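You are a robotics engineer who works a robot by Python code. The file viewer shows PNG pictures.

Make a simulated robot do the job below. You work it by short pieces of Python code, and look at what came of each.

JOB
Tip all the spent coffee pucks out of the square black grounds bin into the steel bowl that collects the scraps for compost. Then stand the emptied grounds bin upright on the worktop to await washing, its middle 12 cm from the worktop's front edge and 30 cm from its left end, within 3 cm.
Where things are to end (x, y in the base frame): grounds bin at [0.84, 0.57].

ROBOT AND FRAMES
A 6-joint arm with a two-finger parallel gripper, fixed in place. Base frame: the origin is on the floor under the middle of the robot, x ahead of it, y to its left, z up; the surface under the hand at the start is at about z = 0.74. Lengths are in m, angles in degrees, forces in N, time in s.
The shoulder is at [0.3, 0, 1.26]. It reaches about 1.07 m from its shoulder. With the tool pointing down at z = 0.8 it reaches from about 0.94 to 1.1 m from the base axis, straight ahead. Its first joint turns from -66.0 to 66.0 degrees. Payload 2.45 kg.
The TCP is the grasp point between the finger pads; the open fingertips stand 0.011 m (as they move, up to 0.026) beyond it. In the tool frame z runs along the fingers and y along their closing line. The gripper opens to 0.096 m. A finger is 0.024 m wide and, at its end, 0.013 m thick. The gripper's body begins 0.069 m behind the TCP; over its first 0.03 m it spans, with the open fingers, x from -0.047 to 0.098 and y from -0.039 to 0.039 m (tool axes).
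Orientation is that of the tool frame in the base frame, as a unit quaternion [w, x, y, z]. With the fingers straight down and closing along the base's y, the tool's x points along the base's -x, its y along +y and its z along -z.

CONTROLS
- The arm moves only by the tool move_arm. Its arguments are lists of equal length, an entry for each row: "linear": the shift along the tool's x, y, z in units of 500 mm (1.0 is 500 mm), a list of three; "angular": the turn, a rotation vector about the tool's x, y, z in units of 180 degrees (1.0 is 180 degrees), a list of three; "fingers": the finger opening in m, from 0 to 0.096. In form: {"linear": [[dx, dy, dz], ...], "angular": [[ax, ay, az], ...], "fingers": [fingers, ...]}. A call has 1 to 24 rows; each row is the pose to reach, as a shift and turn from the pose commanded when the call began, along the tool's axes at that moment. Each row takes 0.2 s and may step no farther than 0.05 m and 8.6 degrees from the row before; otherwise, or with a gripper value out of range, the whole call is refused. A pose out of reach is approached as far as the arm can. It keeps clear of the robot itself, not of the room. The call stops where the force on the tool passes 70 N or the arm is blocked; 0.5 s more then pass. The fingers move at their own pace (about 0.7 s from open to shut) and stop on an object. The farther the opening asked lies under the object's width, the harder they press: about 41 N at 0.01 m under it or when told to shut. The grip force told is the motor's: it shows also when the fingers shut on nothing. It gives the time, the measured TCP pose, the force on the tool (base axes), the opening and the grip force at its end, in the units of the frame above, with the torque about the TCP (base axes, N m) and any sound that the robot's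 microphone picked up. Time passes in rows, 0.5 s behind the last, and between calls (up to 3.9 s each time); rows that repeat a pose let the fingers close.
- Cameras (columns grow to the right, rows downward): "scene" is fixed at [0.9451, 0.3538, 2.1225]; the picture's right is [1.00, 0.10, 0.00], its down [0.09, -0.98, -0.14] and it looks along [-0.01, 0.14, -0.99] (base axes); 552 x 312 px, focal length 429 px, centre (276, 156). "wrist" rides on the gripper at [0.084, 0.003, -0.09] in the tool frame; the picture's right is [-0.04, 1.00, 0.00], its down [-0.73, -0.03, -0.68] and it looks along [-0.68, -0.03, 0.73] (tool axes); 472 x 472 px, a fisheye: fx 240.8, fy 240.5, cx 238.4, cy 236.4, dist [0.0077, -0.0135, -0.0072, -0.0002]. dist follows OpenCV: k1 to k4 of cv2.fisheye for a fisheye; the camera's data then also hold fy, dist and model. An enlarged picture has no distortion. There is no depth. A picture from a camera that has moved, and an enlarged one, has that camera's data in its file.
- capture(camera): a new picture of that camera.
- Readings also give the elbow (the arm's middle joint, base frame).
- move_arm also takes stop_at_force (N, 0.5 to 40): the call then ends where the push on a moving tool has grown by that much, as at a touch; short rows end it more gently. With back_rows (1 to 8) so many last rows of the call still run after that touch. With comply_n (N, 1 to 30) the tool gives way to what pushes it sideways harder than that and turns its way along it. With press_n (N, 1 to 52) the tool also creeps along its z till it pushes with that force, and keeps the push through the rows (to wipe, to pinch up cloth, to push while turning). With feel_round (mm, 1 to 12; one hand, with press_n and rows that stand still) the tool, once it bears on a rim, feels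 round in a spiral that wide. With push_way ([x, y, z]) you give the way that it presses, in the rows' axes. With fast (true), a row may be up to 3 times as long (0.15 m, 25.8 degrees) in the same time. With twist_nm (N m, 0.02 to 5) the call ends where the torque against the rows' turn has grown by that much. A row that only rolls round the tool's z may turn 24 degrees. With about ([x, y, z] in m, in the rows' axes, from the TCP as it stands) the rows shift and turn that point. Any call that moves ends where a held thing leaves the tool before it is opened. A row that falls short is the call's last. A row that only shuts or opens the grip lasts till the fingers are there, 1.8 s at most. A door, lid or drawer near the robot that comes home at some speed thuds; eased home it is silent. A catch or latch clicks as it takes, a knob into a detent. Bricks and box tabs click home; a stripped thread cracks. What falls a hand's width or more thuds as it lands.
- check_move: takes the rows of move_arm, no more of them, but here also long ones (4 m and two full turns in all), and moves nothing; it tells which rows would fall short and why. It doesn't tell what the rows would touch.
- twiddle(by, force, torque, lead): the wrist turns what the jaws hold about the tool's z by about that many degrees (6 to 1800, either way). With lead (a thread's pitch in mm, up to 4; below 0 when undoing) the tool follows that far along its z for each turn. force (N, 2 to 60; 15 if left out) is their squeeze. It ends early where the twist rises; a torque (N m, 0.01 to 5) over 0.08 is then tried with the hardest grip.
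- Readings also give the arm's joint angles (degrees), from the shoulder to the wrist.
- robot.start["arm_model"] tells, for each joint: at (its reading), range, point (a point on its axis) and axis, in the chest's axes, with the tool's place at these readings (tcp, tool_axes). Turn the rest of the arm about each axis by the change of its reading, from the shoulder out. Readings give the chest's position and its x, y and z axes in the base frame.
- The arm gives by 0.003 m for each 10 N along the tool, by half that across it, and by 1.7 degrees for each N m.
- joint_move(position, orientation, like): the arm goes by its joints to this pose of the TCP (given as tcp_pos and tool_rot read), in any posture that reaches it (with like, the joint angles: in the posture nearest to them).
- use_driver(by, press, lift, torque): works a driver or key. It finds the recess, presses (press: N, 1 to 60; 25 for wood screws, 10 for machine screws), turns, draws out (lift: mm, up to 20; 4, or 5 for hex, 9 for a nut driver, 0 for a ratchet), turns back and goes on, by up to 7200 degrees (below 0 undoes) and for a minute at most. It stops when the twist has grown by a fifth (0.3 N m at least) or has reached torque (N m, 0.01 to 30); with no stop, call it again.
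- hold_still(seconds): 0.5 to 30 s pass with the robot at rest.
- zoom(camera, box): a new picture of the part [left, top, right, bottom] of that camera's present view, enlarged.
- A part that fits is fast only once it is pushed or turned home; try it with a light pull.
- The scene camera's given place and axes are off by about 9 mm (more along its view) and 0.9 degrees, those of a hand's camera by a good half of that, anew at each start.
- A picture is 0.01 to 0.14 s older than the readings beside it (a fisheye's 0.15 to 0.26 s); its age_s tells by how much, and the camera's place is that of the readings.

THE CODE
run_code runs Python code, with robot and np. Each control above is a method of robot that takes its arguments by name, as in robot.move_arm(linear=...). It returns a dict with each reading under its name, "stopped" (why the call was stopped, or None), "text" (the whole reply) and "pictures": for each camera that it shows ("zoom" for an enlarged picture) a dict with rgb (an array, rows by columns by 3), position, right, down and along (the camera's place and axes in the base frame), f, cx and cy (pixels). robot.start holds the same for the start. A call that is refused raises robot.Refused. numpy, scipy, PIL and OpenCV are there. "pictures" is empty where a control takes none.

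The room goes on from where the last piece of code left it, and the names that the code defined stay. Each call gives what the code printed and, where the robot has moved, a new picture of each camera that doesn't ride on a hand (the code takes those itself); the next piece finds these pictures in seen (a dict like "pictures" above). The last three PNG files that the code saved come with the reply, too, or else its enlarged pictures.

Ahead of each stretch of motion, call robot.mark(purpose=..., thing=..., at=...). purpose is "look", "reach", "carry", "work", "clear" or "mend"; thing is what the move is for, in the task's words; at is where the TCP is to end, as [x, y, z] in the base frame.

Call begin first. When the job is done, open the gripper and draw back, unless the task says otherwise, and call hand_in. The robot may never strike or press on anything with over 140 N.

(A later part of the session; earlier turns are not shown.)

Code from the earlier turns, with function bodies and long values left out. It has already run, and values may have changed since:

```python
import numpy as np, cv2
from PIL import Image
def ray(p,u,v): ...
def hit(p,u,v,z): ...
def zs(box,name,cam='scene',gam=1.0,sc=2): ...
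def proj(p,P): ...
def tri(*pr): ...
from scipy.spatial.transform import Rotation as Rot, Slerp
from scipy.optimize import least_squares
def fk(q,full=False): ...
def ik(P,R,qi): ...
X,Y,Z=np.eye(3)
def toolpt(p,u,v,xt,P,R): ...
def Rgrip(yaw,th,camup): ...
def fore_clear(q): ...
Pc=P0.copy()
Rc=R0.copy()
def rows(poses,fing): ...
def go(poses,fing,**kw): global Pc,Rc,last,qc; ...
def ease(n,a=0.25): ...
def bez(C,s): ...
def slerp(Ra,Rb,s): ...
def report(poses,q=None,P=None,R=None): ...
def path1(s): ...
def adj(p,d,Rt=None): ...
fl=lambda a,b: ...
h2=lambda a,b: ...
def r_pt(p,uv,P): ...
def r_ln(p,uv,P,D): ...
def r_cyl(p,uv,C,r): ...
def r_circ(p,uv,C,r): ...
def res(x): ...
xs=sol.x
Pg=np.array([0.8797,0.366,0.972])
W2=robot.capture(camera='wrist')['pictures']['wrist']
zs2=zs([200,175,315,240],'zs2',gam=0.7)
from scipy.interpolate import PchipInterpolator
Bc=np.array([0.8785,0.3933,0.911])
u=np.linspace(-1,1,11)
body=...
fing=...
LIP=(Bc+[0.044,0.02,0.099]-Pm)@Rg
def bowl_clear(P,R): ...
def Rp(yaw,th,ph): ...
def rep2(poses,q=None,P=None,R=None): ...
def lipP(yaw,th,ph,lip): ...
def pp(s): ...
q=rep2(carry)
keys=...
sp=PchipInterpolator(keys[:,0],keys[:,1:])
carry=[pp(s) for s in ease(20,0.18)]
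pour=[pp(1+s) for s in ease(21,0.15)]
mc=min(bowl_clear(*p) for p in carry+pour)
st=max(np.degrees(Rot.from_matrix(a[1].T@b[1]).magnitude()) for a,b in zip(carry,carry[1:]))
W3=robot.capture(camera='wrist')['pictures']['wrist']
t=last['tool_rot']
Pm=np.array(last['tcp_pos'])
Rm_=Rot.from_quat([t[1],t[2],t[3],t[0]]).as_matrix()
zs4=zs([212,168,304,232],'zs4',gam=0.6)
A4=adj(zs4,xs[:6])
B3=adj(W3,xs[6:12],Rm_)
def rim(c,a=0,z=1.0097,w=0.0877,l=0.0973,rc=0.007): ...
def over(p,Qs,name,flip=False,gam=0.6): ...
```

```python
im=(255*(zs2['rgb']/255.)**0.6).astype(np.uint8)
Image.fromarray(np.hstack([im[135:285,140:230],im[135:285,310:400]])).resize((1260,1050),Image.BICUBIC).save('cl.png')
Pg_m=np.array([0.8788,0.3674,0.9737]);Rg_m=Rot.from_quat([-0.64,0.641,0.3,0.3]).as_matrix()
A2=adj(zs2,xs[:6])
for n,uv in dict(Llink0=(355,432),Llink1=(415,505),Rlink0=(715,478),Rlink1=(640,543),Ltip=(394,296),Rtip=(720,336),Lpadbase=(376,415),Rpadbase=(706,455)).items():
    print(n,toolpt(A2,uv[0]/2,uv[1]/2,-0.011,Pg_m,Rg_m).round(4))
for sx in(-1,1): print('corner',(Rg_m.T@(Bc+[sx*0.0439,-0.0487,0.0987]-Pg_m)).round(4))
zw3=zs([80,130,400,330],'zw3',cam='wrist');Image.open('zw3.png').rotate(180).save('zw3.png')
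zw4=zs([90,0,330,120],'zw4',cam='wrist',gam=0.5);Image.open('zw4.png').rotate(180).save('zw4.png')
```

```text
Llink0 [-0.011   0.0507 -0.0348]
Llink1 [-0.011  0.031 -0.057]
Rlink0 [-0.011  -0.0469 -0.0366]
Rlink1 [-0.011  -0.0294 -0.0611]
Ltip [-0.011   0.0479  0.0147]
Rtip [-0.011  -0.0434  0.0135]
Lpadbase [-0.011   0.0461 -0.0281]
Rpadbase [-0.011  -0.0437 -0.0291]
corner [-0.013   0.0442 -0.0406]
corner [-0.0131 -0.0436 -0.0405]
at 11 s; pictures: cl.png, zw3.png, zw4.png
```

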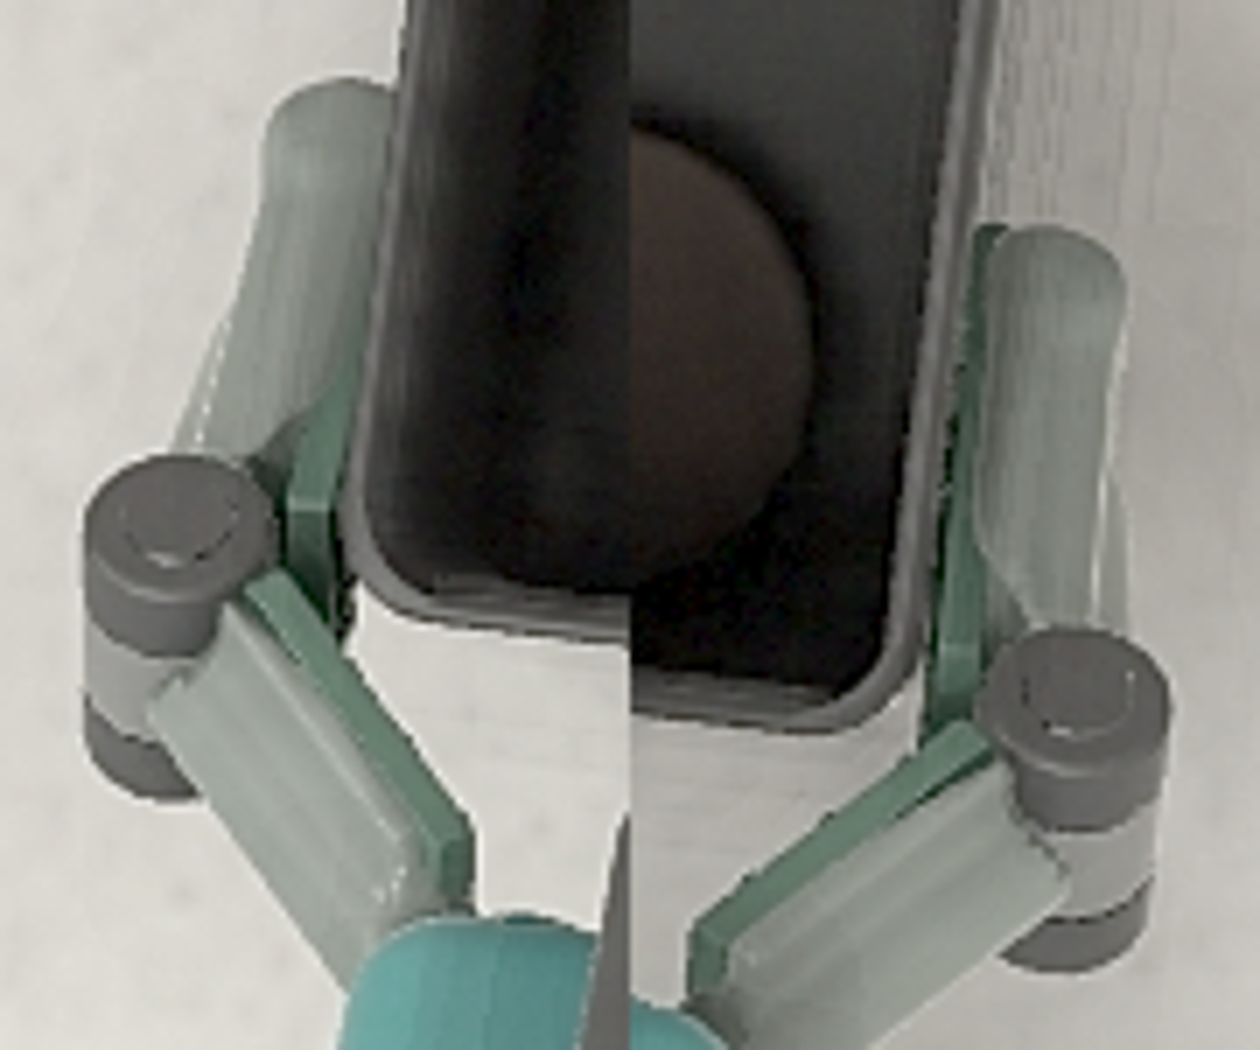

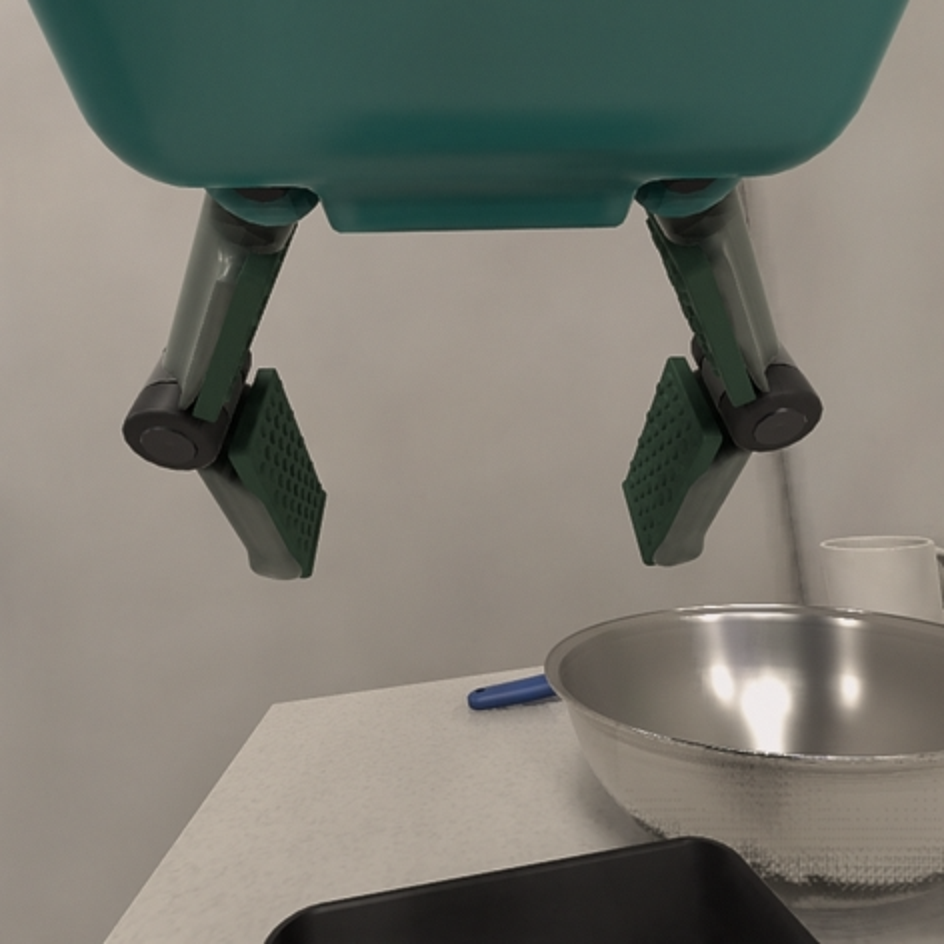

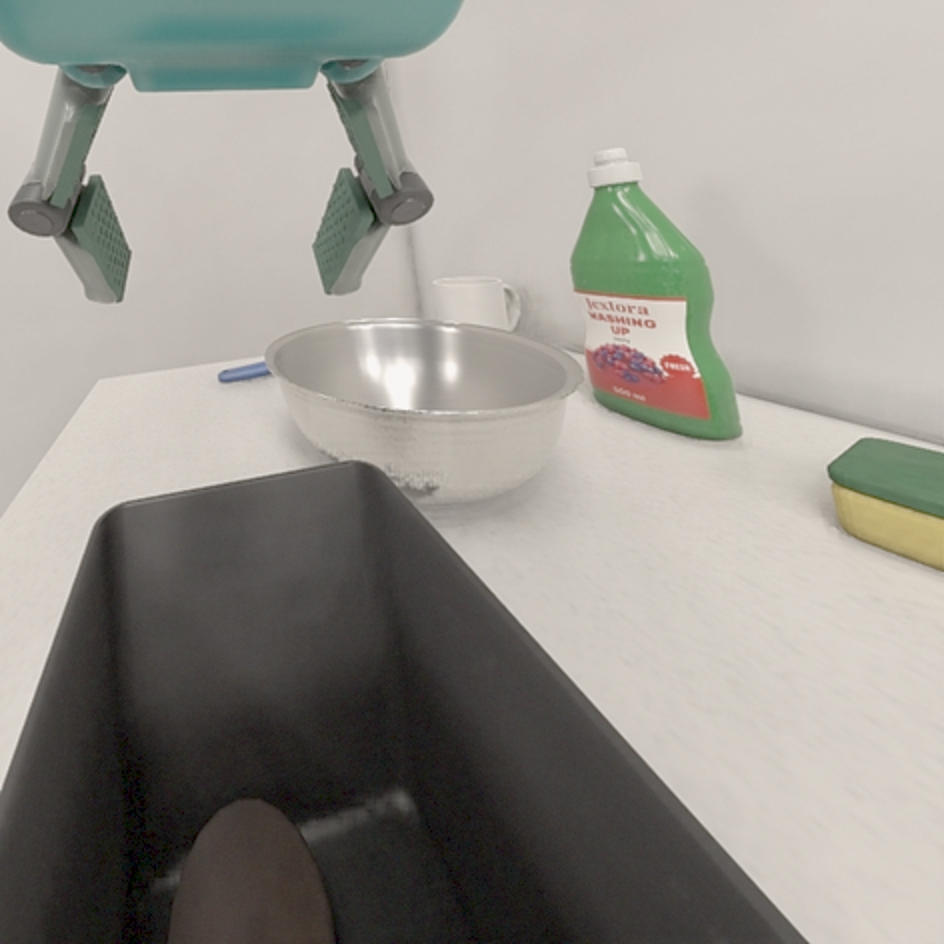

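```python
Rw1=Rot.from_quat([-0.639,0.642,0.3,0.299]).as_matrix();Pw1=np.array([0.8735,0.2746,1.0413])
Rw2=Rot.from_quat([-0.639,0.642,0.301,0.298]).as_matrix()
Rw3=Rot.from_quat([-0.596,0.672,0.319,0.304]).as_matrix();Pw3=np.array([0.8802,0.4561,1.0835])
def snap(p,uv,n,L=5):
    g=cv2.GaussianBlur(p['rgb'].astype(np.float32).mean(2),(0,0),0.7);n=np.array(n,float);n/=np.linalg.norm(n)
    ts=np.linspace(-L,L,81);pts=np.array(uv)+np.outer(ts,n)
    from scipy.ndimage import map_coordinates
    v=map_coordinates(g,[pts[:,1]-0.5,pts[:,0]-0.5],order=3);d=np.abs(np.gradient(v))
    return tuple(pts[d.argmax()])
w2top=[snap(W2,fl(*uv),(0,1)) for uv in((330,353),(460,347),(600,346))]
w2bot=[snap(W2,fl(*uv),(0,1)) for uv in((350,766),(470,766),(600,752))]
w2L=[snap(W2,fl(*uv),(1,0)) for uv in((281,375),(296,660))]
w2R=[snap(W2,fl(*uv),(1,0)) for uv in((642,365),(649,680))]
w4far=[snap(zw4,fl(*uv),(0,1)) for uv in((140,498),(320,464))]
w4L=[snap(zw4,fl(*uv),(1,0)) for uv in((80,565),(15,745))]
w4R=[snap(zw4,fl(*uv),(1,0)) for uv in((500,593),(750,885))]
s4far=[snap(zs4,h2(*uv),(0,1)) for uv in((470,148),(690,173))]
s4R=[snap(zs4,h2(*uv),(1,0)) for uv in((725,330),(708,490))]
s4near=[snap(zs4,h2(660,543),(0,1))]
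print(w2top,w2bot,w2L,w2R,w4far,w4L,w4R,s4far,s4R,s4near,sep='\n')
def res2(x):
    global Pm,Rm_
    Pm,Rm_=Pw1,Rw1
    r=list(res(x[:31]));ds,dw=x[:6],x[6:12];bx,by,ba,bw,bl,bt,zt,xf,yl,ox,oy,oz,orr=x[12:25]
    e1=np.array([np.cos(ba),np.sin(ba),0]);e2=np.cross(Z,e1);C=np.array([bx,by,bt]);rc=0.007;sw=1/0.004
    B=adj(W2,dw,Rw2)
    r+=[r_ln(B,uv,C-e2*bl/2,e1)[0]*sw for uv in w2top]+[r_ln(B,uv,np.array([bx,by,zt])-e2*bl/2,e1)[0]*sw*0.5 for uv in w2bot]
    r+=[r_cyl(B,uv,C-e1*(bw/2-rc)-e2*(bl/2-rc),rc)[0]*sw for uv in w2L]+[r_cyl(B,uv,C+e1*(bw/2-rc)-e2*(bl/2-rc),rc)[0]*sw for uv in w2R]
    C=np.array([x[31],x[32],bt]);e1=np.array([np.cos(x[33]),np.sin(x[33]),0]);e2=np.cross(Z,e1)
    B=adj(zw4,dw,Rw3);A=adj(zs4,ds);s=1/0.0004
    r+=[r_ln(B,uv,C+e2*bl/2,e1)[0]*sw for uv in w4far]+[r_ln(B,uv,C-e1*bw/2,e2)[0]*sw*.5 for uv in w4L]+[r_ln(B,uv,C+e1*bw/2,e2)[0]*sw*.5 for uv in w4R]
    r+=[r_ln(A,uv,C+e2*bl/2,e1)[0]*s for uv in s4far]+[r_ln(A,uv,C+e1*bw/2,e2)[0]*s for uv in s4R]+[r_ln(A,uv,C-e2*bl/2,e1)[0]*s for uv in s4near]
    r+=list(r_pt(B,fl(100,379),np.array([xf,yl,zt]))*sw)
    return np.array(r)
sol2=least_squares(res2,np.r_[xs,0.8785,0.397,0],x_scale=0.01,loss='soft_l1');x2=sol2.x
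print(x2[:12].round(4));print(dict(zip('bx,by,ba,bw,bl,bt,zt,xf,yl,ox,oy,oz,orr,kx,ky,kz,ty,tz,tx,bx2,by2,ba2'.split(','),x2[12:].round(4).tolist())))
print(res2(x2).round(1))
```

```text
[(np.float64(307.0), np.float64(295.25)), (np.float64(242.0), np.float64(298.25)), (np.float64(172.0), np.float64(298.875))]
[(np.float64(297.0), np.float64(89.0)), (np.float64(237.0), np.float64(88.75)), (np.float64(172.0), np.float64(95.0))]
[(np.float64(331.125), np.float64(284.5)), (np.float64(325.0), np.float64(142.0))]
[(np.float64(150.75), np.float64(289.5)), (np.float64(147.5), np.float64(132.0))]
[(np.float64(402.0), np.float64(222.875)), (np.float64(312.0), np.float64(239.25))]
[(np.float64(432.125), np.float64(189.5)), (np.float64(463.625), np.float64(99.5))]
[(np.float64(225.25), np.float64(175.5)), (np.float64(93.625), np.float64(29.5))]
[(np.float64(235.0), np.float64(74.0)), (np.float64(345.0), np.float64(86.5))]
[(np.float64(362.75), np.float64(165.0)), (np.float64(353.625), np.float64(245.0))]
[(np.float64(330.0), np.float64(271.125))]
[-0.0032  0.0055  0.0047  0.004   0.012   0.0143 -0.0059 -0.0011 -0.0064
  0.0052  0.0226 -0.0019]
{'bx': 0.8789, 'by': 0.3945, 'ba': -0.0031, 'bw': 0.0888, 'bl': 0.0979, 'bt': 1.0069, 'zt': 0.9074, 'xf': 0.7194, 'yl': 0.8721, 'ox': 1.0203, 'oy': 0.5841, 'oz': 0.9901, 'orr': 0.1002, 'kx': -0.0166, 'ky': 0.061, 'kz': -0.0367, 'ty': 0.0487, 'tz': 0.0122, 'tx': 0.012, 'bx2': 0.8786, 'by2': 0.3977, 'ba2': -0.0023}
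[-1.   0.3  0.1  0.2 -1.2  0.1 -0.7 -0.1  0.1  0.7 -0.1  0.  -0.2  0.4
 -1.4  0.1  1.   0.1  1.1  0.3 -1.1  0.3 -0.6  0.3  0.2  0.1  0.3  0.1
  0.1  0.3  0.1 -0.3 -0.4  0.4  1.8  0.3  0.1 -0.4  0.2 -0.1  1.   2.2
  1.7 -2.5  0.2  0.  -0.5 -3.3 -4.4 -1.5  1.1 -0.3 -0.5  3.4  0.9  0.8
  1.9 -1.3  0.1  1.2  0.1  0.3 -0.5  0.8  0.4  0.3  1.   1.2 -1.5 -0.3
 -1.6  0.7  3.2 -0.3  0.7  0.6 -0.  -0.2 -0.2  0.5  2.4  2.6  1.9  0.2
  0.  -0.1 -4.4 -4.4  1.   2.6  3.   2.6 -0.4 -0.7 -0.4 -0.1 -0.7 -0.4
  0.4  0.2  0.1  3.2  1.   0.3]
at 11 s; pictures: none, as the robot has not moved
```

```python
TH=50;Rg=Rgrip(90,TH,0);Pg=np.array([0.8796,0.3895,0.9905])
Pa,Ra=Pc.copy(),Rc.copy()
poses=[(bez([Pa,[0.880,0.395,1.085],[0.8796,0.372,1.05],Pg],s),slerp(Ra,Rg,min(1,s/0.65))) for s in ease(13,0.3)]
report(poses)
for P,R in poses:
    Q=P+body@R.T;d=np.maximum(np.abs(Q-[0.8786,0.3977,0.96])-[0.045,0.049,0.05],0);print(np.linalg.norm(d,axis=1).min().round(3),end=' ')
robot.mark(purpose='mend',thing='grounds bin',at=Pg.tolist())
go(poses,0.096)
W5=robot.capture(camera='wrist')['pictures']['wrist']
Image.fromarray(W5['rgb'][::-1,::-1]).resize((944,944),Image.BICUBIC).save('w.png')
zs6=zs([200,172,315,237],'zs6',gam=0.7)
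```

```text
[0.88  0.454 1.084] d 0.003 0.3 q [ -26.   43.   93.   45. -101.  -34.] e 0.0 fc 0.094 low [0.913 0.336 1.046] wr [0.87 0.28 1.22]
[0.88  0.446 1.083] d 0.007 0.9 q [ -25.   43.   93.   45. -102.  -34.] e 0.0 fc 0.093 low [0.914 0.328 1.048] wr [0.87 0.27 1.22]
[0.88  0.435 1.082] d 0.011 1.5 q [ -25.   43.   94.   45. -104.  -35.] e 0.0 fc 0.092 low [0.915 0.316 1.05 ] wr [0.88 0.27 1.23]
[0.88  0.421 1.079] d 0.014 2.1 q [ -24.   43.   94.   45. -106.  -36.] e 0.0 fc 0.09 low [0.917 0.301 1.051] wr [0.88 0.26 1.23]
[0.88  0.408 1.073] d 0.014 2.3 q [ -23.   43.   95.   44. -108.  -38.] e 0.0 fc 0.089 low [0.919 0.288 1.049] wr [0.88 0.25 1.23]
[0.88  0.397 1.065] d 0.013 2.3 q [ -23.   43.   95.   43. -110.  -40.] e 0.0 fc 0.088 low [0.921 0.278 1.046] wr [0.88 0.24 1.22]
[0.88  0.39  1.054] d 0.013 2.3 q [ -23.   42.   95.   41. -112.  -42.] e 0.0 fc 0.087 low [0.942 0.388 1.037] wr [0.88 0.24 1.22]
[0.88  0.385 1.042] d 0.013 2.0 q [ -23.   42.   95.   40. -112.  -44.] e 0.0 fc 0.087 low [0.942 0.384 1.025] wr [0.88 0.24 1.21]
[0.88  0.384 1.027] d 0.015 0.0 q [ -23.   40.   95.   40. -111.  -45.] e 0.0 fc 0.085 low [0.942 0.382 1.01 ] wr [0.88 0.24 1.2 ]
[0.88  0.385 1.012] d 0.015 0.0 q [ -23.   39.   94.   39. -110.  -46.] e 0.0 fc 0.084 low [0.942 0.383 0.995] wr [0.88 0.24 1.18]
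[0.88  0.387 1.   ] d 0.012 0.0 q [ -23.   38.   94.   39. -109.  -46.] e 0.0 fc 0.082 low [0.942 0.385 0.983] wr [0.88 0.24 1.17]
[0.88  0.389 0.993] d 0.008 0.0 q [ -23.   38.   93.   39. -108.  -47.] e 0.0 fc 0.081 low [0.942 0.387 0.976] wr [0.88 0.25 1.16]
[0.88 0.39 0.99] d 0.003 0.0 q [ -23.   38.   93.   38. -108.  -47.] e 0.0 fc 0.081 low [0.942 0.388 0.974] wr [0.88 0.25 1.16]
0.039 0.043 0.051 0.061 0.07 0.075 0.075 0.07 0.059 0.047 0.037 0.031 0.029 clock: 14.0
tcp_pos: [0.882, 0.3894, 0.9911]
tool_rot: [-0.243, 0.666, -0.663, -0.241]
ft_force: [0.4, 0.2, 0.1]
torque: [0.01, 0.0, -0.01]
grip_width: 0.0961
gripper_force: 0.1
joint angles: [-23.1, 37.8, 0.0, 93.4, 38.5, -108.3, -47.2]
elbow: [0.5793, 0.1197, 0.9308]
joints allow a turn about the tool's z of: [220.0, -120.0]
chest position: [0.3024, 0.0015, 1.2583]
chest axes: [[1.0, 0.0, -0.002], [0.0, 1.0, -0.0006], [0.002, 0.0006, 1.0]]
at 14 s; pictures: scene, w.png, zs6.png
```

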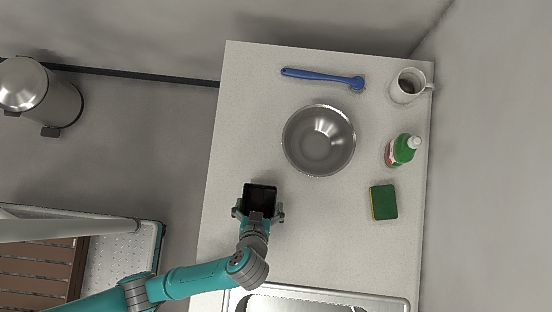

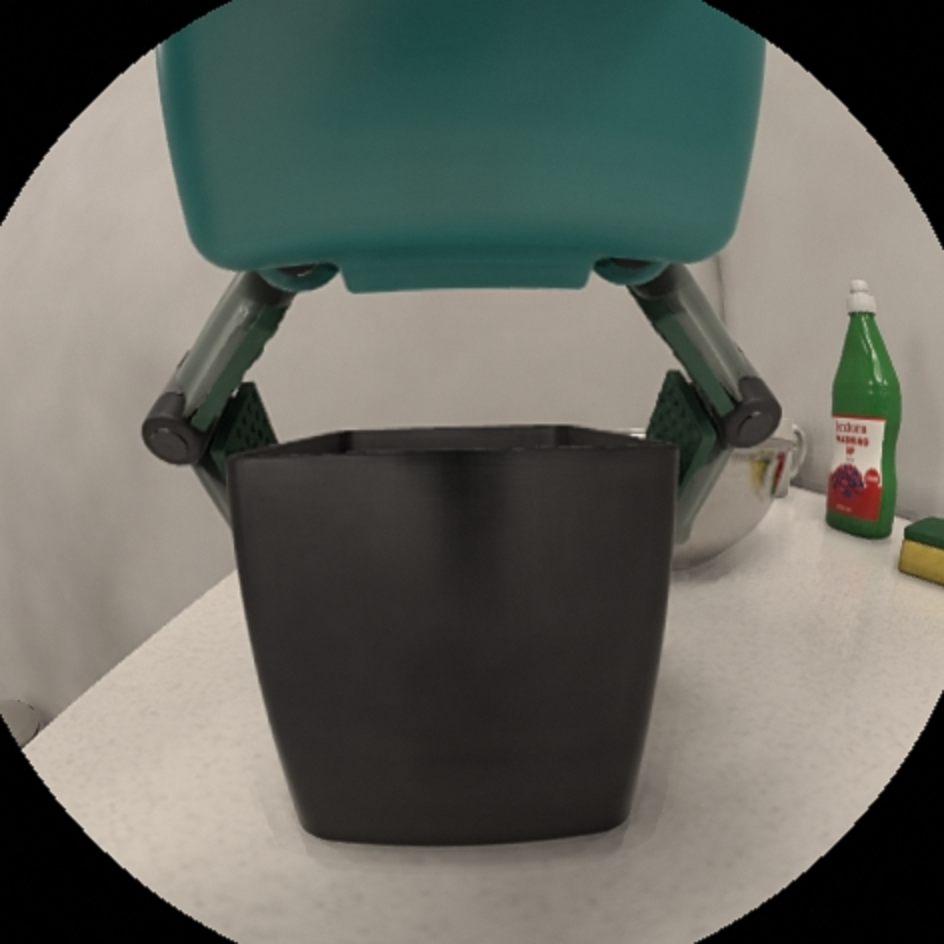

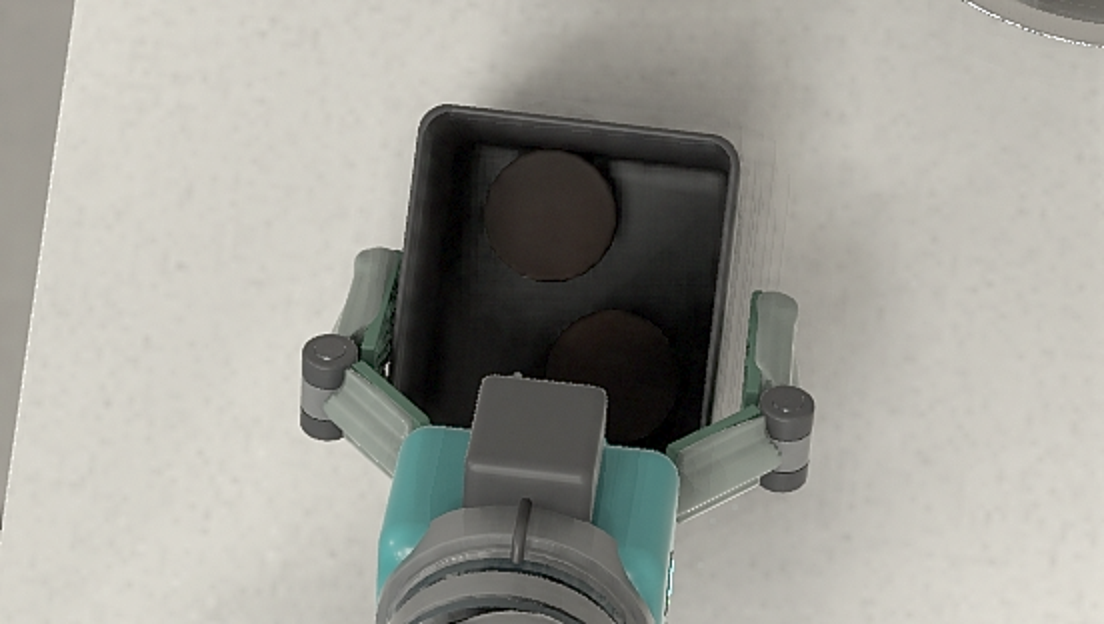

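```python
Pg=Pg+[-0.0028,0,-0.001]
robot.mark(purpose='mend',thing='grounds bin',at=Pg.tolist())
go([(Pg,Rg),(Pg,Rg)],[0.096,0.0])
t=last['tool_rot'];Pgm=np.array(last['tcp_pos']);Rgm=Rot.from_quat([t[1],t[2],t[3],t[0]]).as_matrix()
W6=robot.capture(camera='wrist')['pictures']['wrist']
P1=Pg+[0,0,0.025]
robot.mark(purpose='carry',thing='grounds bin',at=P1.tolist())
go([(Pg+(P1-Pg)*s,Rg) for s in ease(5,0.4)],0.0)
W7=robot.capture(camera='wrist')['pictures']['wrist']
Image.fromarray(np.hstack([W6['rgb'][::-1,::-1],W7['rgb'][::-1,::-1]])).resize((1416,708),Image.BICUBIC).save('w.png')
zs7=zs([200,172,315,237],'zs7',gam=0.7)
```

```text
clock: 15.3
tcp_pos: [0.8776, 0.3886, 0.9906]
tool_rot: [-0.241, 0.665, -0.664, -0.241]
ft_force: [-0.4, 0.1, -1.8]
torque: [-0.02, 0.01, 0.02]
grip_width: 0.0882
gripper_force: 40.8
joint angles: [-23.1, 37.5, 0.0, 94.0, 38.5, -108.6, -46.9]
elbow: [0.577, 0.1178, 0.9299]
joints allow a turn about the tool's z of: [220.0, -120.0]
chest position: [0.3024, 0.0015, 1.2583]
chest axes: [[1.0, 0.0, -0.002], [0.0, 1.0, -0.0006], [0.002, 0.0006, 1.0]]
clock: 16.8
tcp_pos: [0.8781, 0.3897, 1.0158]
tool_rot: [-0.241, 0.666, -0.664, -0.241]
ft_force: [-0.2, -0.2, -1.3]
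torque: [-0.03, 0.05, -0.01]
grip_width: 0.0882
gripper_force: 40.8
joint angles: [-23.2, 39.4, 0.0, 94.7, 39.0, -110.6, -45.0]
elbow: [0.5878, 0.1244, 0.941]
joints allow a turn about the tool's z of: [210.0, -120.0]
chest position: [0.3024, 0.0015, 1.2583]
chest axes: [[1.0, 0.0, -0.002], [0.0, 1.0, -0.0006], [0.002, 0.0006, 1.0]]
at 17 s; pictures: scene, w.png, zs7.png
```

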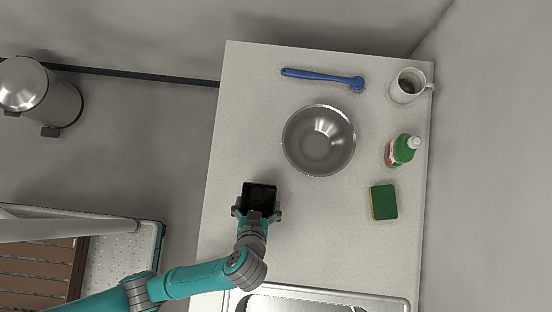

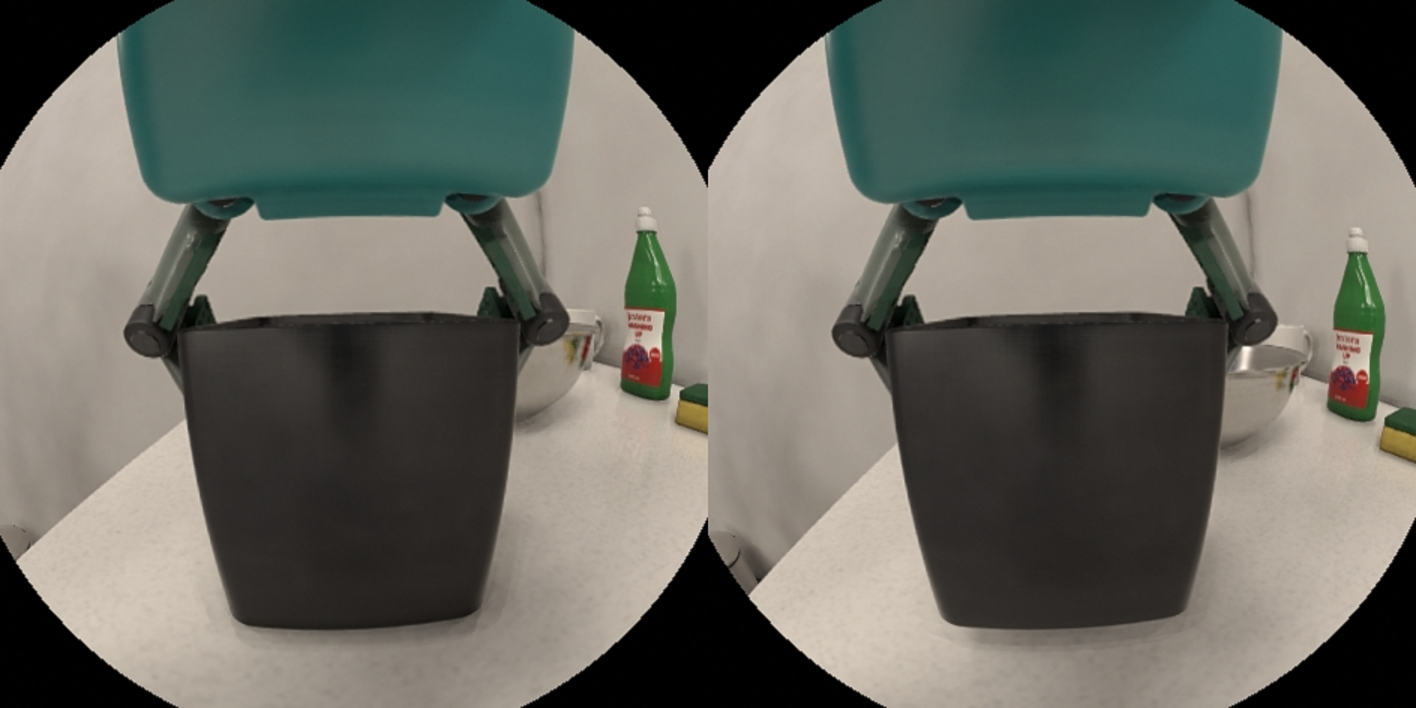

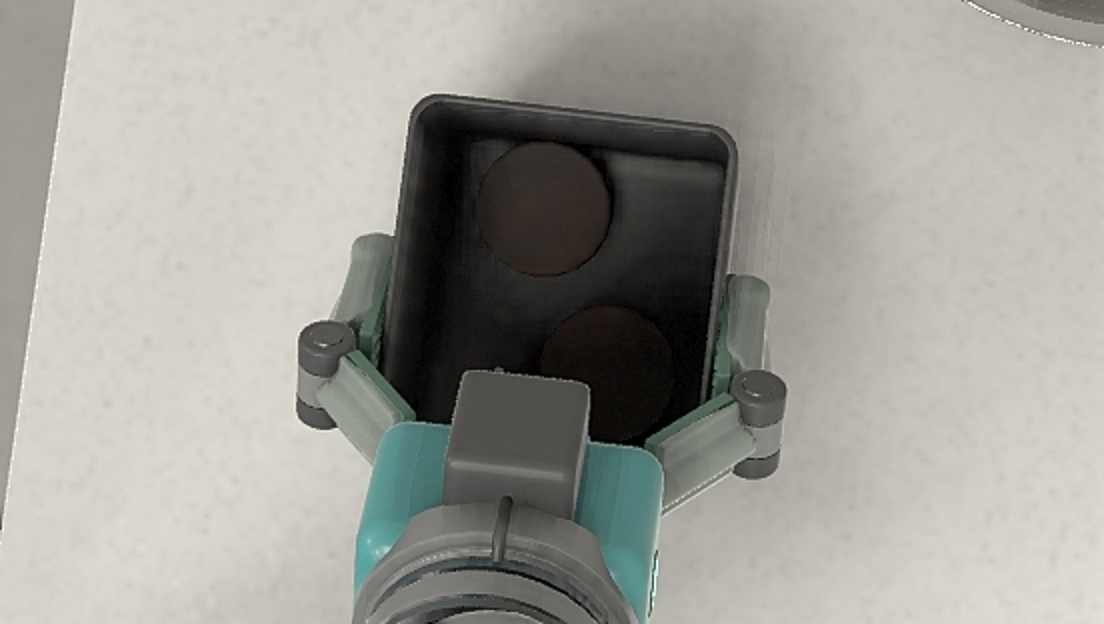

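```python
def binpos(Wp): return np.array([snap(Wp,uv,n,6)[0 if n[0] else 1] for uv,n in (((240,53),(0,1)),((170,58),(0,1)),((240,263),(0,1)),((345,200),(1,0)),((130,200),(1,0)))])
print(binpos(W6),binpos(W7))
Bc=np.array([0.8781,0.3977,0.908]);O=np.array([1.0195,0.583,0.992])
box=np.array([[a*0.0445,b*0.049,(c+1)*0.0497] for a in u for b in u for c in u if max(abs(a),abs(b),abs(c))>0.99])
BIN=(Bc+box-Pgm)@Rg
wristcyl=np.array([[0.048*np.cos(a),0.048*np.sin(a),z] for a in np.linspace(0,6.28,16) for z in(-0.16,-0.19,-0.22,-0.26)])
ALL=np.vstack([BIN,body,fing,wristcyl])
LIP=(Bc+[0.044,0.028,0.0994]-Pgm)@Rg
keys=np.array([
 [0,   *P1,90,50,0],
 [0.2,0.877,0.402,1.062,90,50,0],
 [0.5, 0.880,0.465,1.104,88,47,4],
 [0.78,0.897,0.545,1.110,86,38,24],
 [1.0, *lipP(85,27,52,[0.968,0.590,1.088]),85,27,52],
 [1.25,*lipP(85,14,80,[0.982,0.588,1.053]),85,14,80],
 [1.55,*lipP(85,1,110,[0.987,0.586,1.031]),85,1,110],
 [1.8,*lipP(85,-6,133,[0.988,0.585,1.026]),85,-6,133],
 [2.0,*lipP(85,-11,150,[0.989,0.585,1.028]),85,-11,150]])
sp=PchipInterpolator(keys[:,0],keys[:,1:])
carry=[pp(s) for s in ease(21,0.18)]
pour=[pp(1+s) for s in ease(22,0.15)]
q=rep2(carry);print();rep2(pour,q,*carry[-1]);print(fk(ik(*pour[-1],q)[0],True)[2][5])
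print(robot.check_move(**rows(carry[1::2]+pour[1::2],0.0))['text'])
```

```text
[ 52.1   59.05 263.   348.75 129.1 ] [ 52.7   59.2  263.   348.75 128.8 ]
[0.877 0.39  1.017] d 0.002 0.0 q [ -23.   39.   94.   39. -110.  -45.] e 0.0 fc 0.085 bowl 0.067 low 0.934 tilt 0 lip [0.921 0.427 1.033]
[0.877 0.39  1.023] d 0.006 0.0 q [ -23.   40.   94.   39. -111.  -45.] e 0.0 fc 0.086 bowl 0.067 low 0.94 tilt 0 lip [0.921 0.427 1.04 ]
[0.877 0.392 1.033] d 0.01 0.0 q [ -23.   41.   95.   39. -111.  -44.] e 0.0 fc 0.087 bowl 0.066 low 0.95 tilt 0 lip [0.921 0.429 1.05 ]
[0.877 0.395 1.046] d 0.014 0.0 q [ -24.   42.   94.   40. -112.  -43.] e 0.0 fc 0.089 bowl 0.063 low 0.963 tilt 0 lip [0.921 0.432 1.063]
[0.877 0.4   1.058] d 0.013 0.0 q [ -24.   43.   94.   40. -113.  -42.] e 0.0 fc 0.09 bowl 0.059 low 0.976 tilt 0 lip [0.921 0.437 1.075]
[0.877 0.407 1.069] d 0.012 0.2 q [ -25.   44.   94.   39. -113.  -41.] e 0.0 fc 0.092 bowl 0.054 low 0.986 tilt 0 lip [0.922 0.444 1.086]
[0.877 0.416 1.08 ] d 0.014 0.7 q [ -25.   46.   93.   39. -113.  -40.] e 0.0 fc 0.094 bowl 0.046 low 0.996 tilt 1 lip [0.923 0.453 1.096]
[0.878 0.429 1.089] d 0.016 1.2 q [ -26.   47.   92.   39. -112.  -38.] e 0.0 fc 0.097 bowl 0.038 low 1.005 tilt 1 lip [0.924 0.465 1.106]
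[0.879 0.443 1.097] d 0.016 1.6 q [ -27.   48.   91.   39. -111.  -36.] e 0.0 fc 0.1 bowl 0.033 low 1.012 tilt 2 lip [0.925 0.477 1.114]
[0.88  0.458 1.102] d 0.016 1.8 q [ -28.   49.   90.   38. -109.  -34.] e 0.0 fc 0.103 bowl 0.031 low 1.017 tilt 3 lip [0.927 0.491 1.119]
[0.881 0.472 1.105] d 0.015 2.1 q [ -29.   49.   89.   38. -107.  -32.] e 0.0 fc 0.106 bowl 0.03 low 1.018 tilt 5 lip [0.93  0.504 1.121]
[0.884 0.489 1.107] d 0.017 3.6 q [ -30.   50.   87.   38. -105.  -29.] e 0.0 fc 0.109 bowl 0.031 low 1.017 tilt 7 lip [0.934 0.518 1.122]
[0.887 0.507 1.108] d 0.018 4.9 q [ -31.   50.   85.   38. -102.  -24.] e 0.0 fc 0.112 bowl 0.03 low 1.016 tilt 11 lip [0.941 0.532 1.122]
[0.892 0.524 1.109] d 0.018 5.7 q [-32.  51.  83.  39. -98. -20.] e 0.0 fc 0.115 bowl 0.028 low 1.014 tilt 15 lip [0.947 0.545 1.121]
[0.896 0.54  1.11 ] d 0.017 6.0 q [-32.  51.  82.  39. -95. -14.] e 0.0 fc 0.117 bowl 0.026 low 1.013 tilt 19 lip [0.953 0.557 1.118]
[0.899 0.555 1.11 ] d 0.015 6.6 q [-33.  51.  80.  40. -91.  -9.] e 0.0 fc 0.118 bowl 0.024 low 1.011 tilt 24 lip [0.958 0.568 1.114]
[0.902 0.571 1.108] d 0.016 8.1 q [-33.  51.  78.  41. -87.  -2.] e 0.0 fc 0.119 bowl 0.024 low 1.009 tilt 31 lip [0.962 0.579 1.107]
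[0.905 0.583 1.106] d 0.013 8.0 q [-34.  51.  77.  43. -83.   4.] e 0.0 fc 0.119 bowl 0.025 low 1.007 tilt 37 lip [0.965 0.587 1.099]
[0.907 0.589 1.104] d 0.006 5.6 q [-34.  50.  76.  44. -81.   9.] e 0.0 fc 0.118 bowl 0.027 low 1.008 tilt 42 lip [0.967 0.59  1.093]
[0.909 0.59  1.103] d 0.002 3.2 q [-34.  50.  76.  45. -80.  11.] e 0.0 fc 0.117 bowl 0.028 low 1.008 tilt 45 lip [0.968 0.59  1.089]
[0.909 0.59  1.103] d 0.001 1.0 q [-34.  50.  76.  45. -79.  12.] e 0.0 fc 0.117 bowl 0.028 low 1.008 tilt 46 lip [0.968 0.59  1.088]

[0.91  0.59  1.102] d 0.001 1.1 q [-34.  50.  76.  45. -79.  13.] e 0.0 fc 0.116 bowl 0.029 low 1.008 tilt 46 lip [0.968 0.59  1.087]
[0.912 0.59  1.101] d 0.002 3.1 q [-33.  49.  76.  47. -78.  15.] e 0.0 fc 0.114 bowl 0.029 low 1.009 tilt 49 lip [0.97  0.589 1.083]
[0.916 0.59  1.099] d 0.004 5.2 q [-33.  49.  75.  48. -76.  18.] e 0.0 fc 0.112 bowl 0.03 low 1.011 tilt 54 lip [0.972 0.588 1.077]
[0.922 0.59  1.097] d 0.006 6.6 q [-32.  48.  74.  51. -73.  22.] e 0.0 fc 0.108 bowl 0.031 low 1.014 tilt 60 lip [0.975 0.587 1.069]
[0.928 0.59  1.094] d 0.007 6.5 q [-32.  48.  73.  54. -70.  26.] e 0.0 fc 0.104 bowl 0.032 low 1.018 tilt 65 lip [0.979 0.587 1.062]
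[0.934 0.59  1.092] d 0.006 6.4 q [-31.  48.  71.  57. -68.  29.] e 0.0 fc 0.101 bowl 0.033 low 1.022 tilt 71 lip [0.981 0.588 1.055]
[0.939 0.59  1.091] d 0.006 6.2 q [-31.  48.  70.  60. -66.  32.] e 0.0 fc 0.098 bowl 0.034 low 1.025 tilt 77 lip [0.983 0.588 1.049]
[0.945 0.588 1.09 ] d 0.006 6.1 q [-31.  47.  69.  63. -64.  35.] e 0.0 fc 0.095 bowl 0.033 low 1.026 tilt 82 lip [0.984 0.588 1.044]
[0.95  0.586 1.089] d 0.006 5.9 q [-30.  47.  68.  66. -62.  38.] e 0.0 fc 0.092 bowl 0.03 low 1.022 tilt 87 lip [0.985 0.588 1.04 ]
[0.955 0.583 1.088] d 0.006 5.8 q [-30.  47.  66.  70. -61.  40.] e 0.0 fc 0.089 bowl 0.028 low 1.019 tilt 93 lip [0.986 0.587 1.036]
[0.96  0.58  1.087] d 0.006 5.6 q [-29.  47.  65.  73. -60.  43.] e 0.0 fc 0.086 bowl 0.027 low 1.017 tilt 98 lip [0.987 0.586 1.033]
[0.965 0.578 1.086] d 0.006 5.5 q [-29.  47.  64.  76. -59.  45.] e 0.0 fc 0.084 bowl 0.026 low 1.015 tilt 102 lip [0.987 0.586 1.031]
[0.97  0.576 1.086] d 0.006 5.3 q [-29.  47.  62.  78. -58.  48.] e 0.0 fc 0.083 bowl 0.025 low 1.014 tilt 107 lip [0.987 0.586 1.029]
[0.975 0.573 1.085] d 0.006 5.2 q [-28.  48.  60.  81. -58.  51.] e 0.0 fc 0.083 bowl 0.025 low 1.014 tilt 111 lip [0.988 0.586 1.027]
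[0.98  0.571 1.085] d 0.006 5.1 q [-28.  48.  59.  84. -57.  53.] e 0.0 fc 0.082 bowl 0.024 low 1.013 tilt 115 lip [0.988 0.585 1.027]
[0.985 0.569 1.084] d 0.005 5.0 q [-28.  49.  57.  86. -57.  55.] e 0.0 fc 0.082 bowl 0.02 low 1.008 tilt 119 lip [0.988 0.585 1.026]
[0.99  0.567 1.084] d 0.005 4.9 q [-27.  49.  55.  89. -57.  58.] e 0.0 fc 0.083 bowl 0.017 low 1.004 tilt 123 lip [0.988 0.585 1.026]
[0.995 0.565 1.083] d 0.005 4.8 q [-27.  50.  53.  91. -57.  60.] e 0.0 fc 0.084 bowl 0.015 low 1.0 tilt 126 lip [0.988 0.585 1.026]
[1.    0.564 1.082] d 0.005 4.7 q [-27.  50.  51.  94. -57.  62.] e 0.0 fc 0.085 bowl 0.013 low 0.993 tilt 130 lip [0.989 0.585 1.027]
[1.003 0.563 1.082] d 0.004 3.5 q [-27.  51.  50.  96. -57.  63.] e 0.0 fc 0.086 bowl 0.011 low 0.988 tilt 132 lip [0.989 0.585 1.027]
[1.005 0.562 1.081] d 0.002 2.1 q [-27.  51.  49.  97. -57.  64.] e 0.0 fc 0.087 bowl 0.011 low 0.985 tilt 133 lip [0.989 0.585 1.028]
[1.006 0.562 1.081] d 0.001 0.7 q [-27.  51.  48.  97. -57.  64.] e 0.0 fc 0.088 bowl 0.01 low 0.985 tilt 134 lip [0.989 0.585 1.028]
[0.98702493 0.34522235 1.03883055]
every row is in reach
at 17 s; pictures: scene
```

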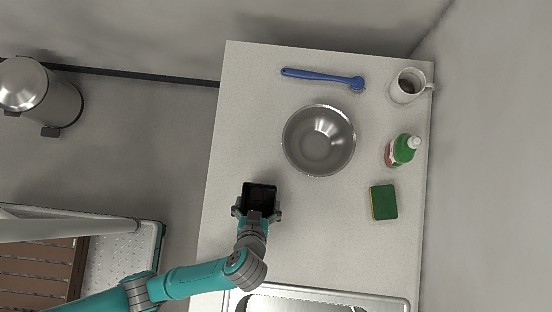

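```python
keys[-2,3]+=0.005;keys[-1,3]+=0.010
sp=PchipInterpolator(keys[:,0],keys[:,1:])
carry=[pp(s) for s in ease(21,0.18)]
pour=[pp(1+s) for s in ease(22,0.15)]
print(min(bowl_clear(*p) for p in carry+pour))
robot.mark(purpose='carry',thing='grounds bin',at=carry[-1][0].tolist())
go(carry,0.0)
W8=robot.capture(camera='wrist')['pictures']['wrist'];print(binpos(W8))
Image.fromarray(W8['rgb'][::-1,::-1]).resize((944,944),Image.BICUBIC).save('w.png')
zs8=zs([215,90,385,200],'zs8',gam=0.7)
```

```text
0.019500268819273213
clock: 21.4
tcp_pos: [0.9094, 0.5915, 1.1029]
tool_rot: [0.193, -0.244, 0.817, 0.486]
ft_force: [0.5, -0.9, -1.5]
torque: [-0.02, -0.05, 0.01]
grip_width: 0.0882
gripper_force: 40.9
joint angles: [-33.6, 49.8, 0.0, 76.6, 45.1, -79.6, 12.0]
elbow: [0.6046, 0.2035, 1.006]
joints allow a turn about the tool's z of: [160.0, -180.0]
chest position: [0.3024, 0.0019, 1.2583]
chest axes: [[1.0, 0.0, -0.002], [0.0, 1.0, -0.0009], [0.002, 0.0009, 1.0]]
[ 52.1   59.35 263.   348.75 128.8 ]
at 21 s; pictures: scene, w.png, zs8.png
```

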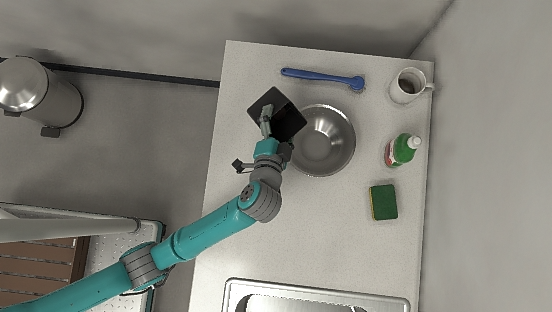

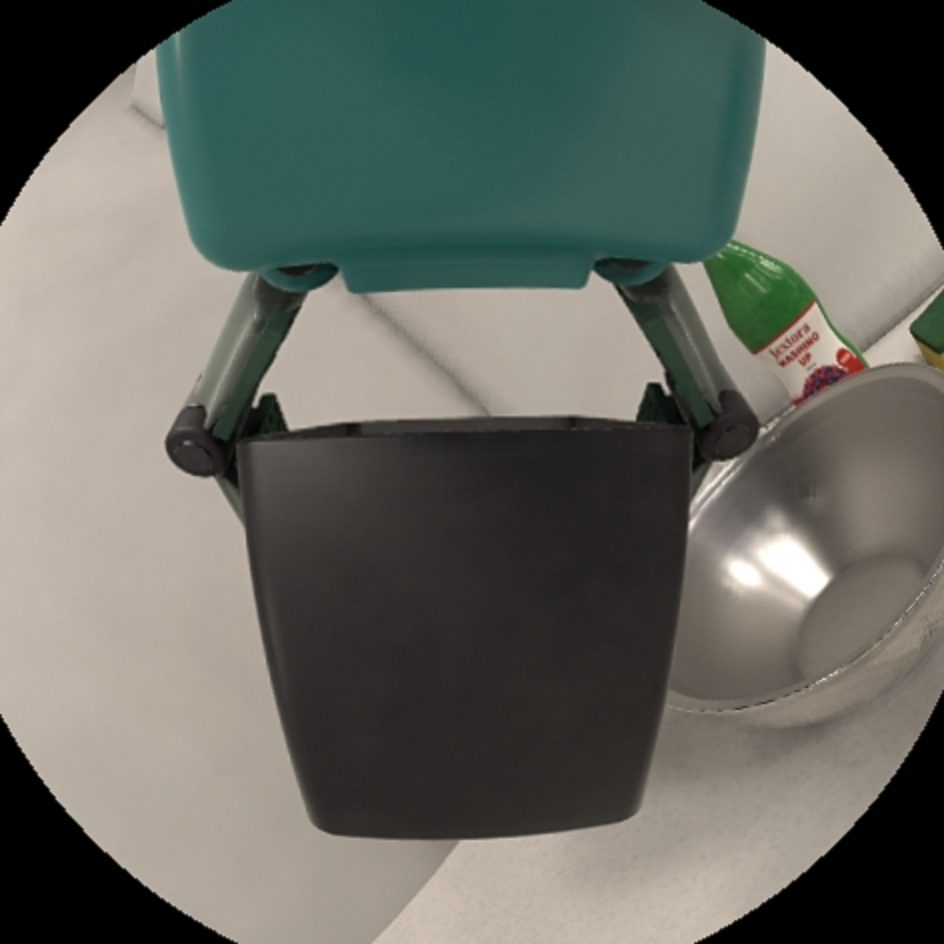

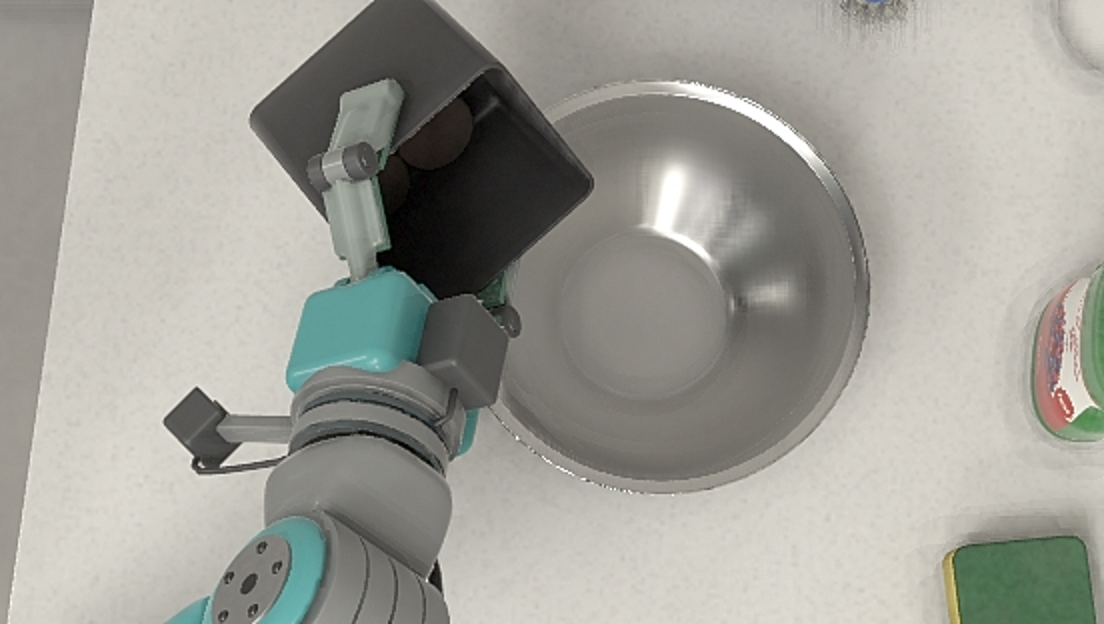

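```python
robot.mark(purpose='work',thing='grounds bin',at=pour[-1][0].tolist())
go(pour,0.0)
W9=robot.capture(camera='wrist')['pictures']['wrist'];print(binpos(W9))
Image.fromarray(W9['rgb']).resize((944,944),Image.BICUBIC).save('w.png')
zs9=zs([235,90,405,200],'zs9',gam=0.7)
```

```text
clock: 26.3
tcp_pos: [1.0058, 0.5624, 1.091]
tool_rot: [-0.358, 0.341, 0.538, 0.683]
ft_force: [-0.3, -1.1, -1.0]
torque: [-0.05, 0.0, 0.0]
grip_width: 0.0882
gripper_force: 40.8
joint angles: [-26.7, 51.3, 0.0, 50.3, 95.6, -57.5, 66.8]
elbow: [0.6326, 0.1666, 1.0134]
joints allow a turn about the tool's z of: [100.0, -230.0]
chest position: [0.3025, 0.0018, 1.2583]
chest axes: [[1.0, 0.0, -0.0021], [0.0, 1.0, -0.0008], [0.0021, 0.0008, 1.0]]
heard: thud
[ 52.1   59.05 262.55 348.75 128.35]
at 26 s; pictures: scene, w.png, zs9.png
```

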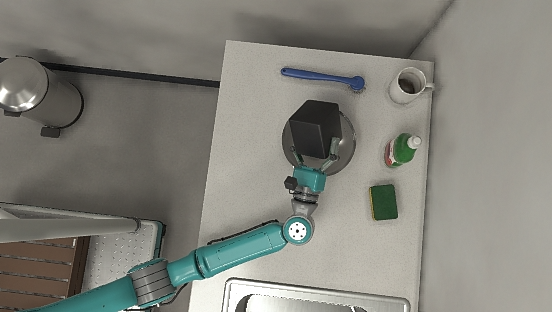

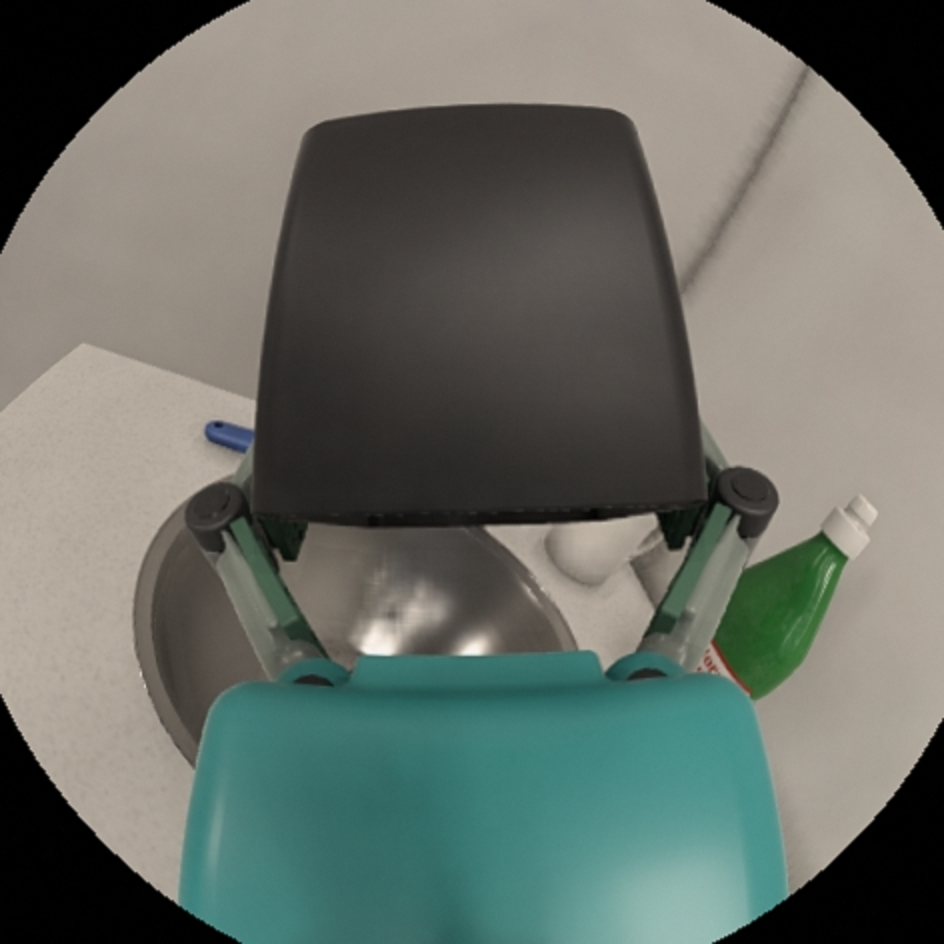

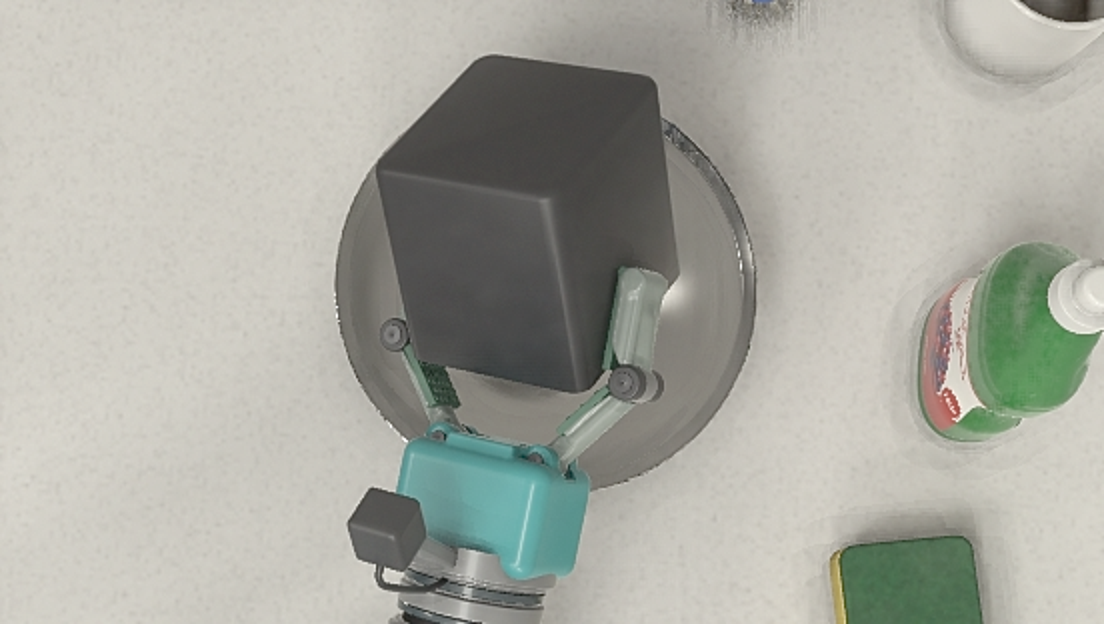

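```python
za9=zs([60,230,300,400],'za9',cam='wrist',gam=0.7)
zb9=zs([275,125,365,180],'zb9',gam=0.7)
print(robot.capture(camera='scene')['text'])
```

```text
taken
at 26 s; pictures: za9.png, zb9.png
```

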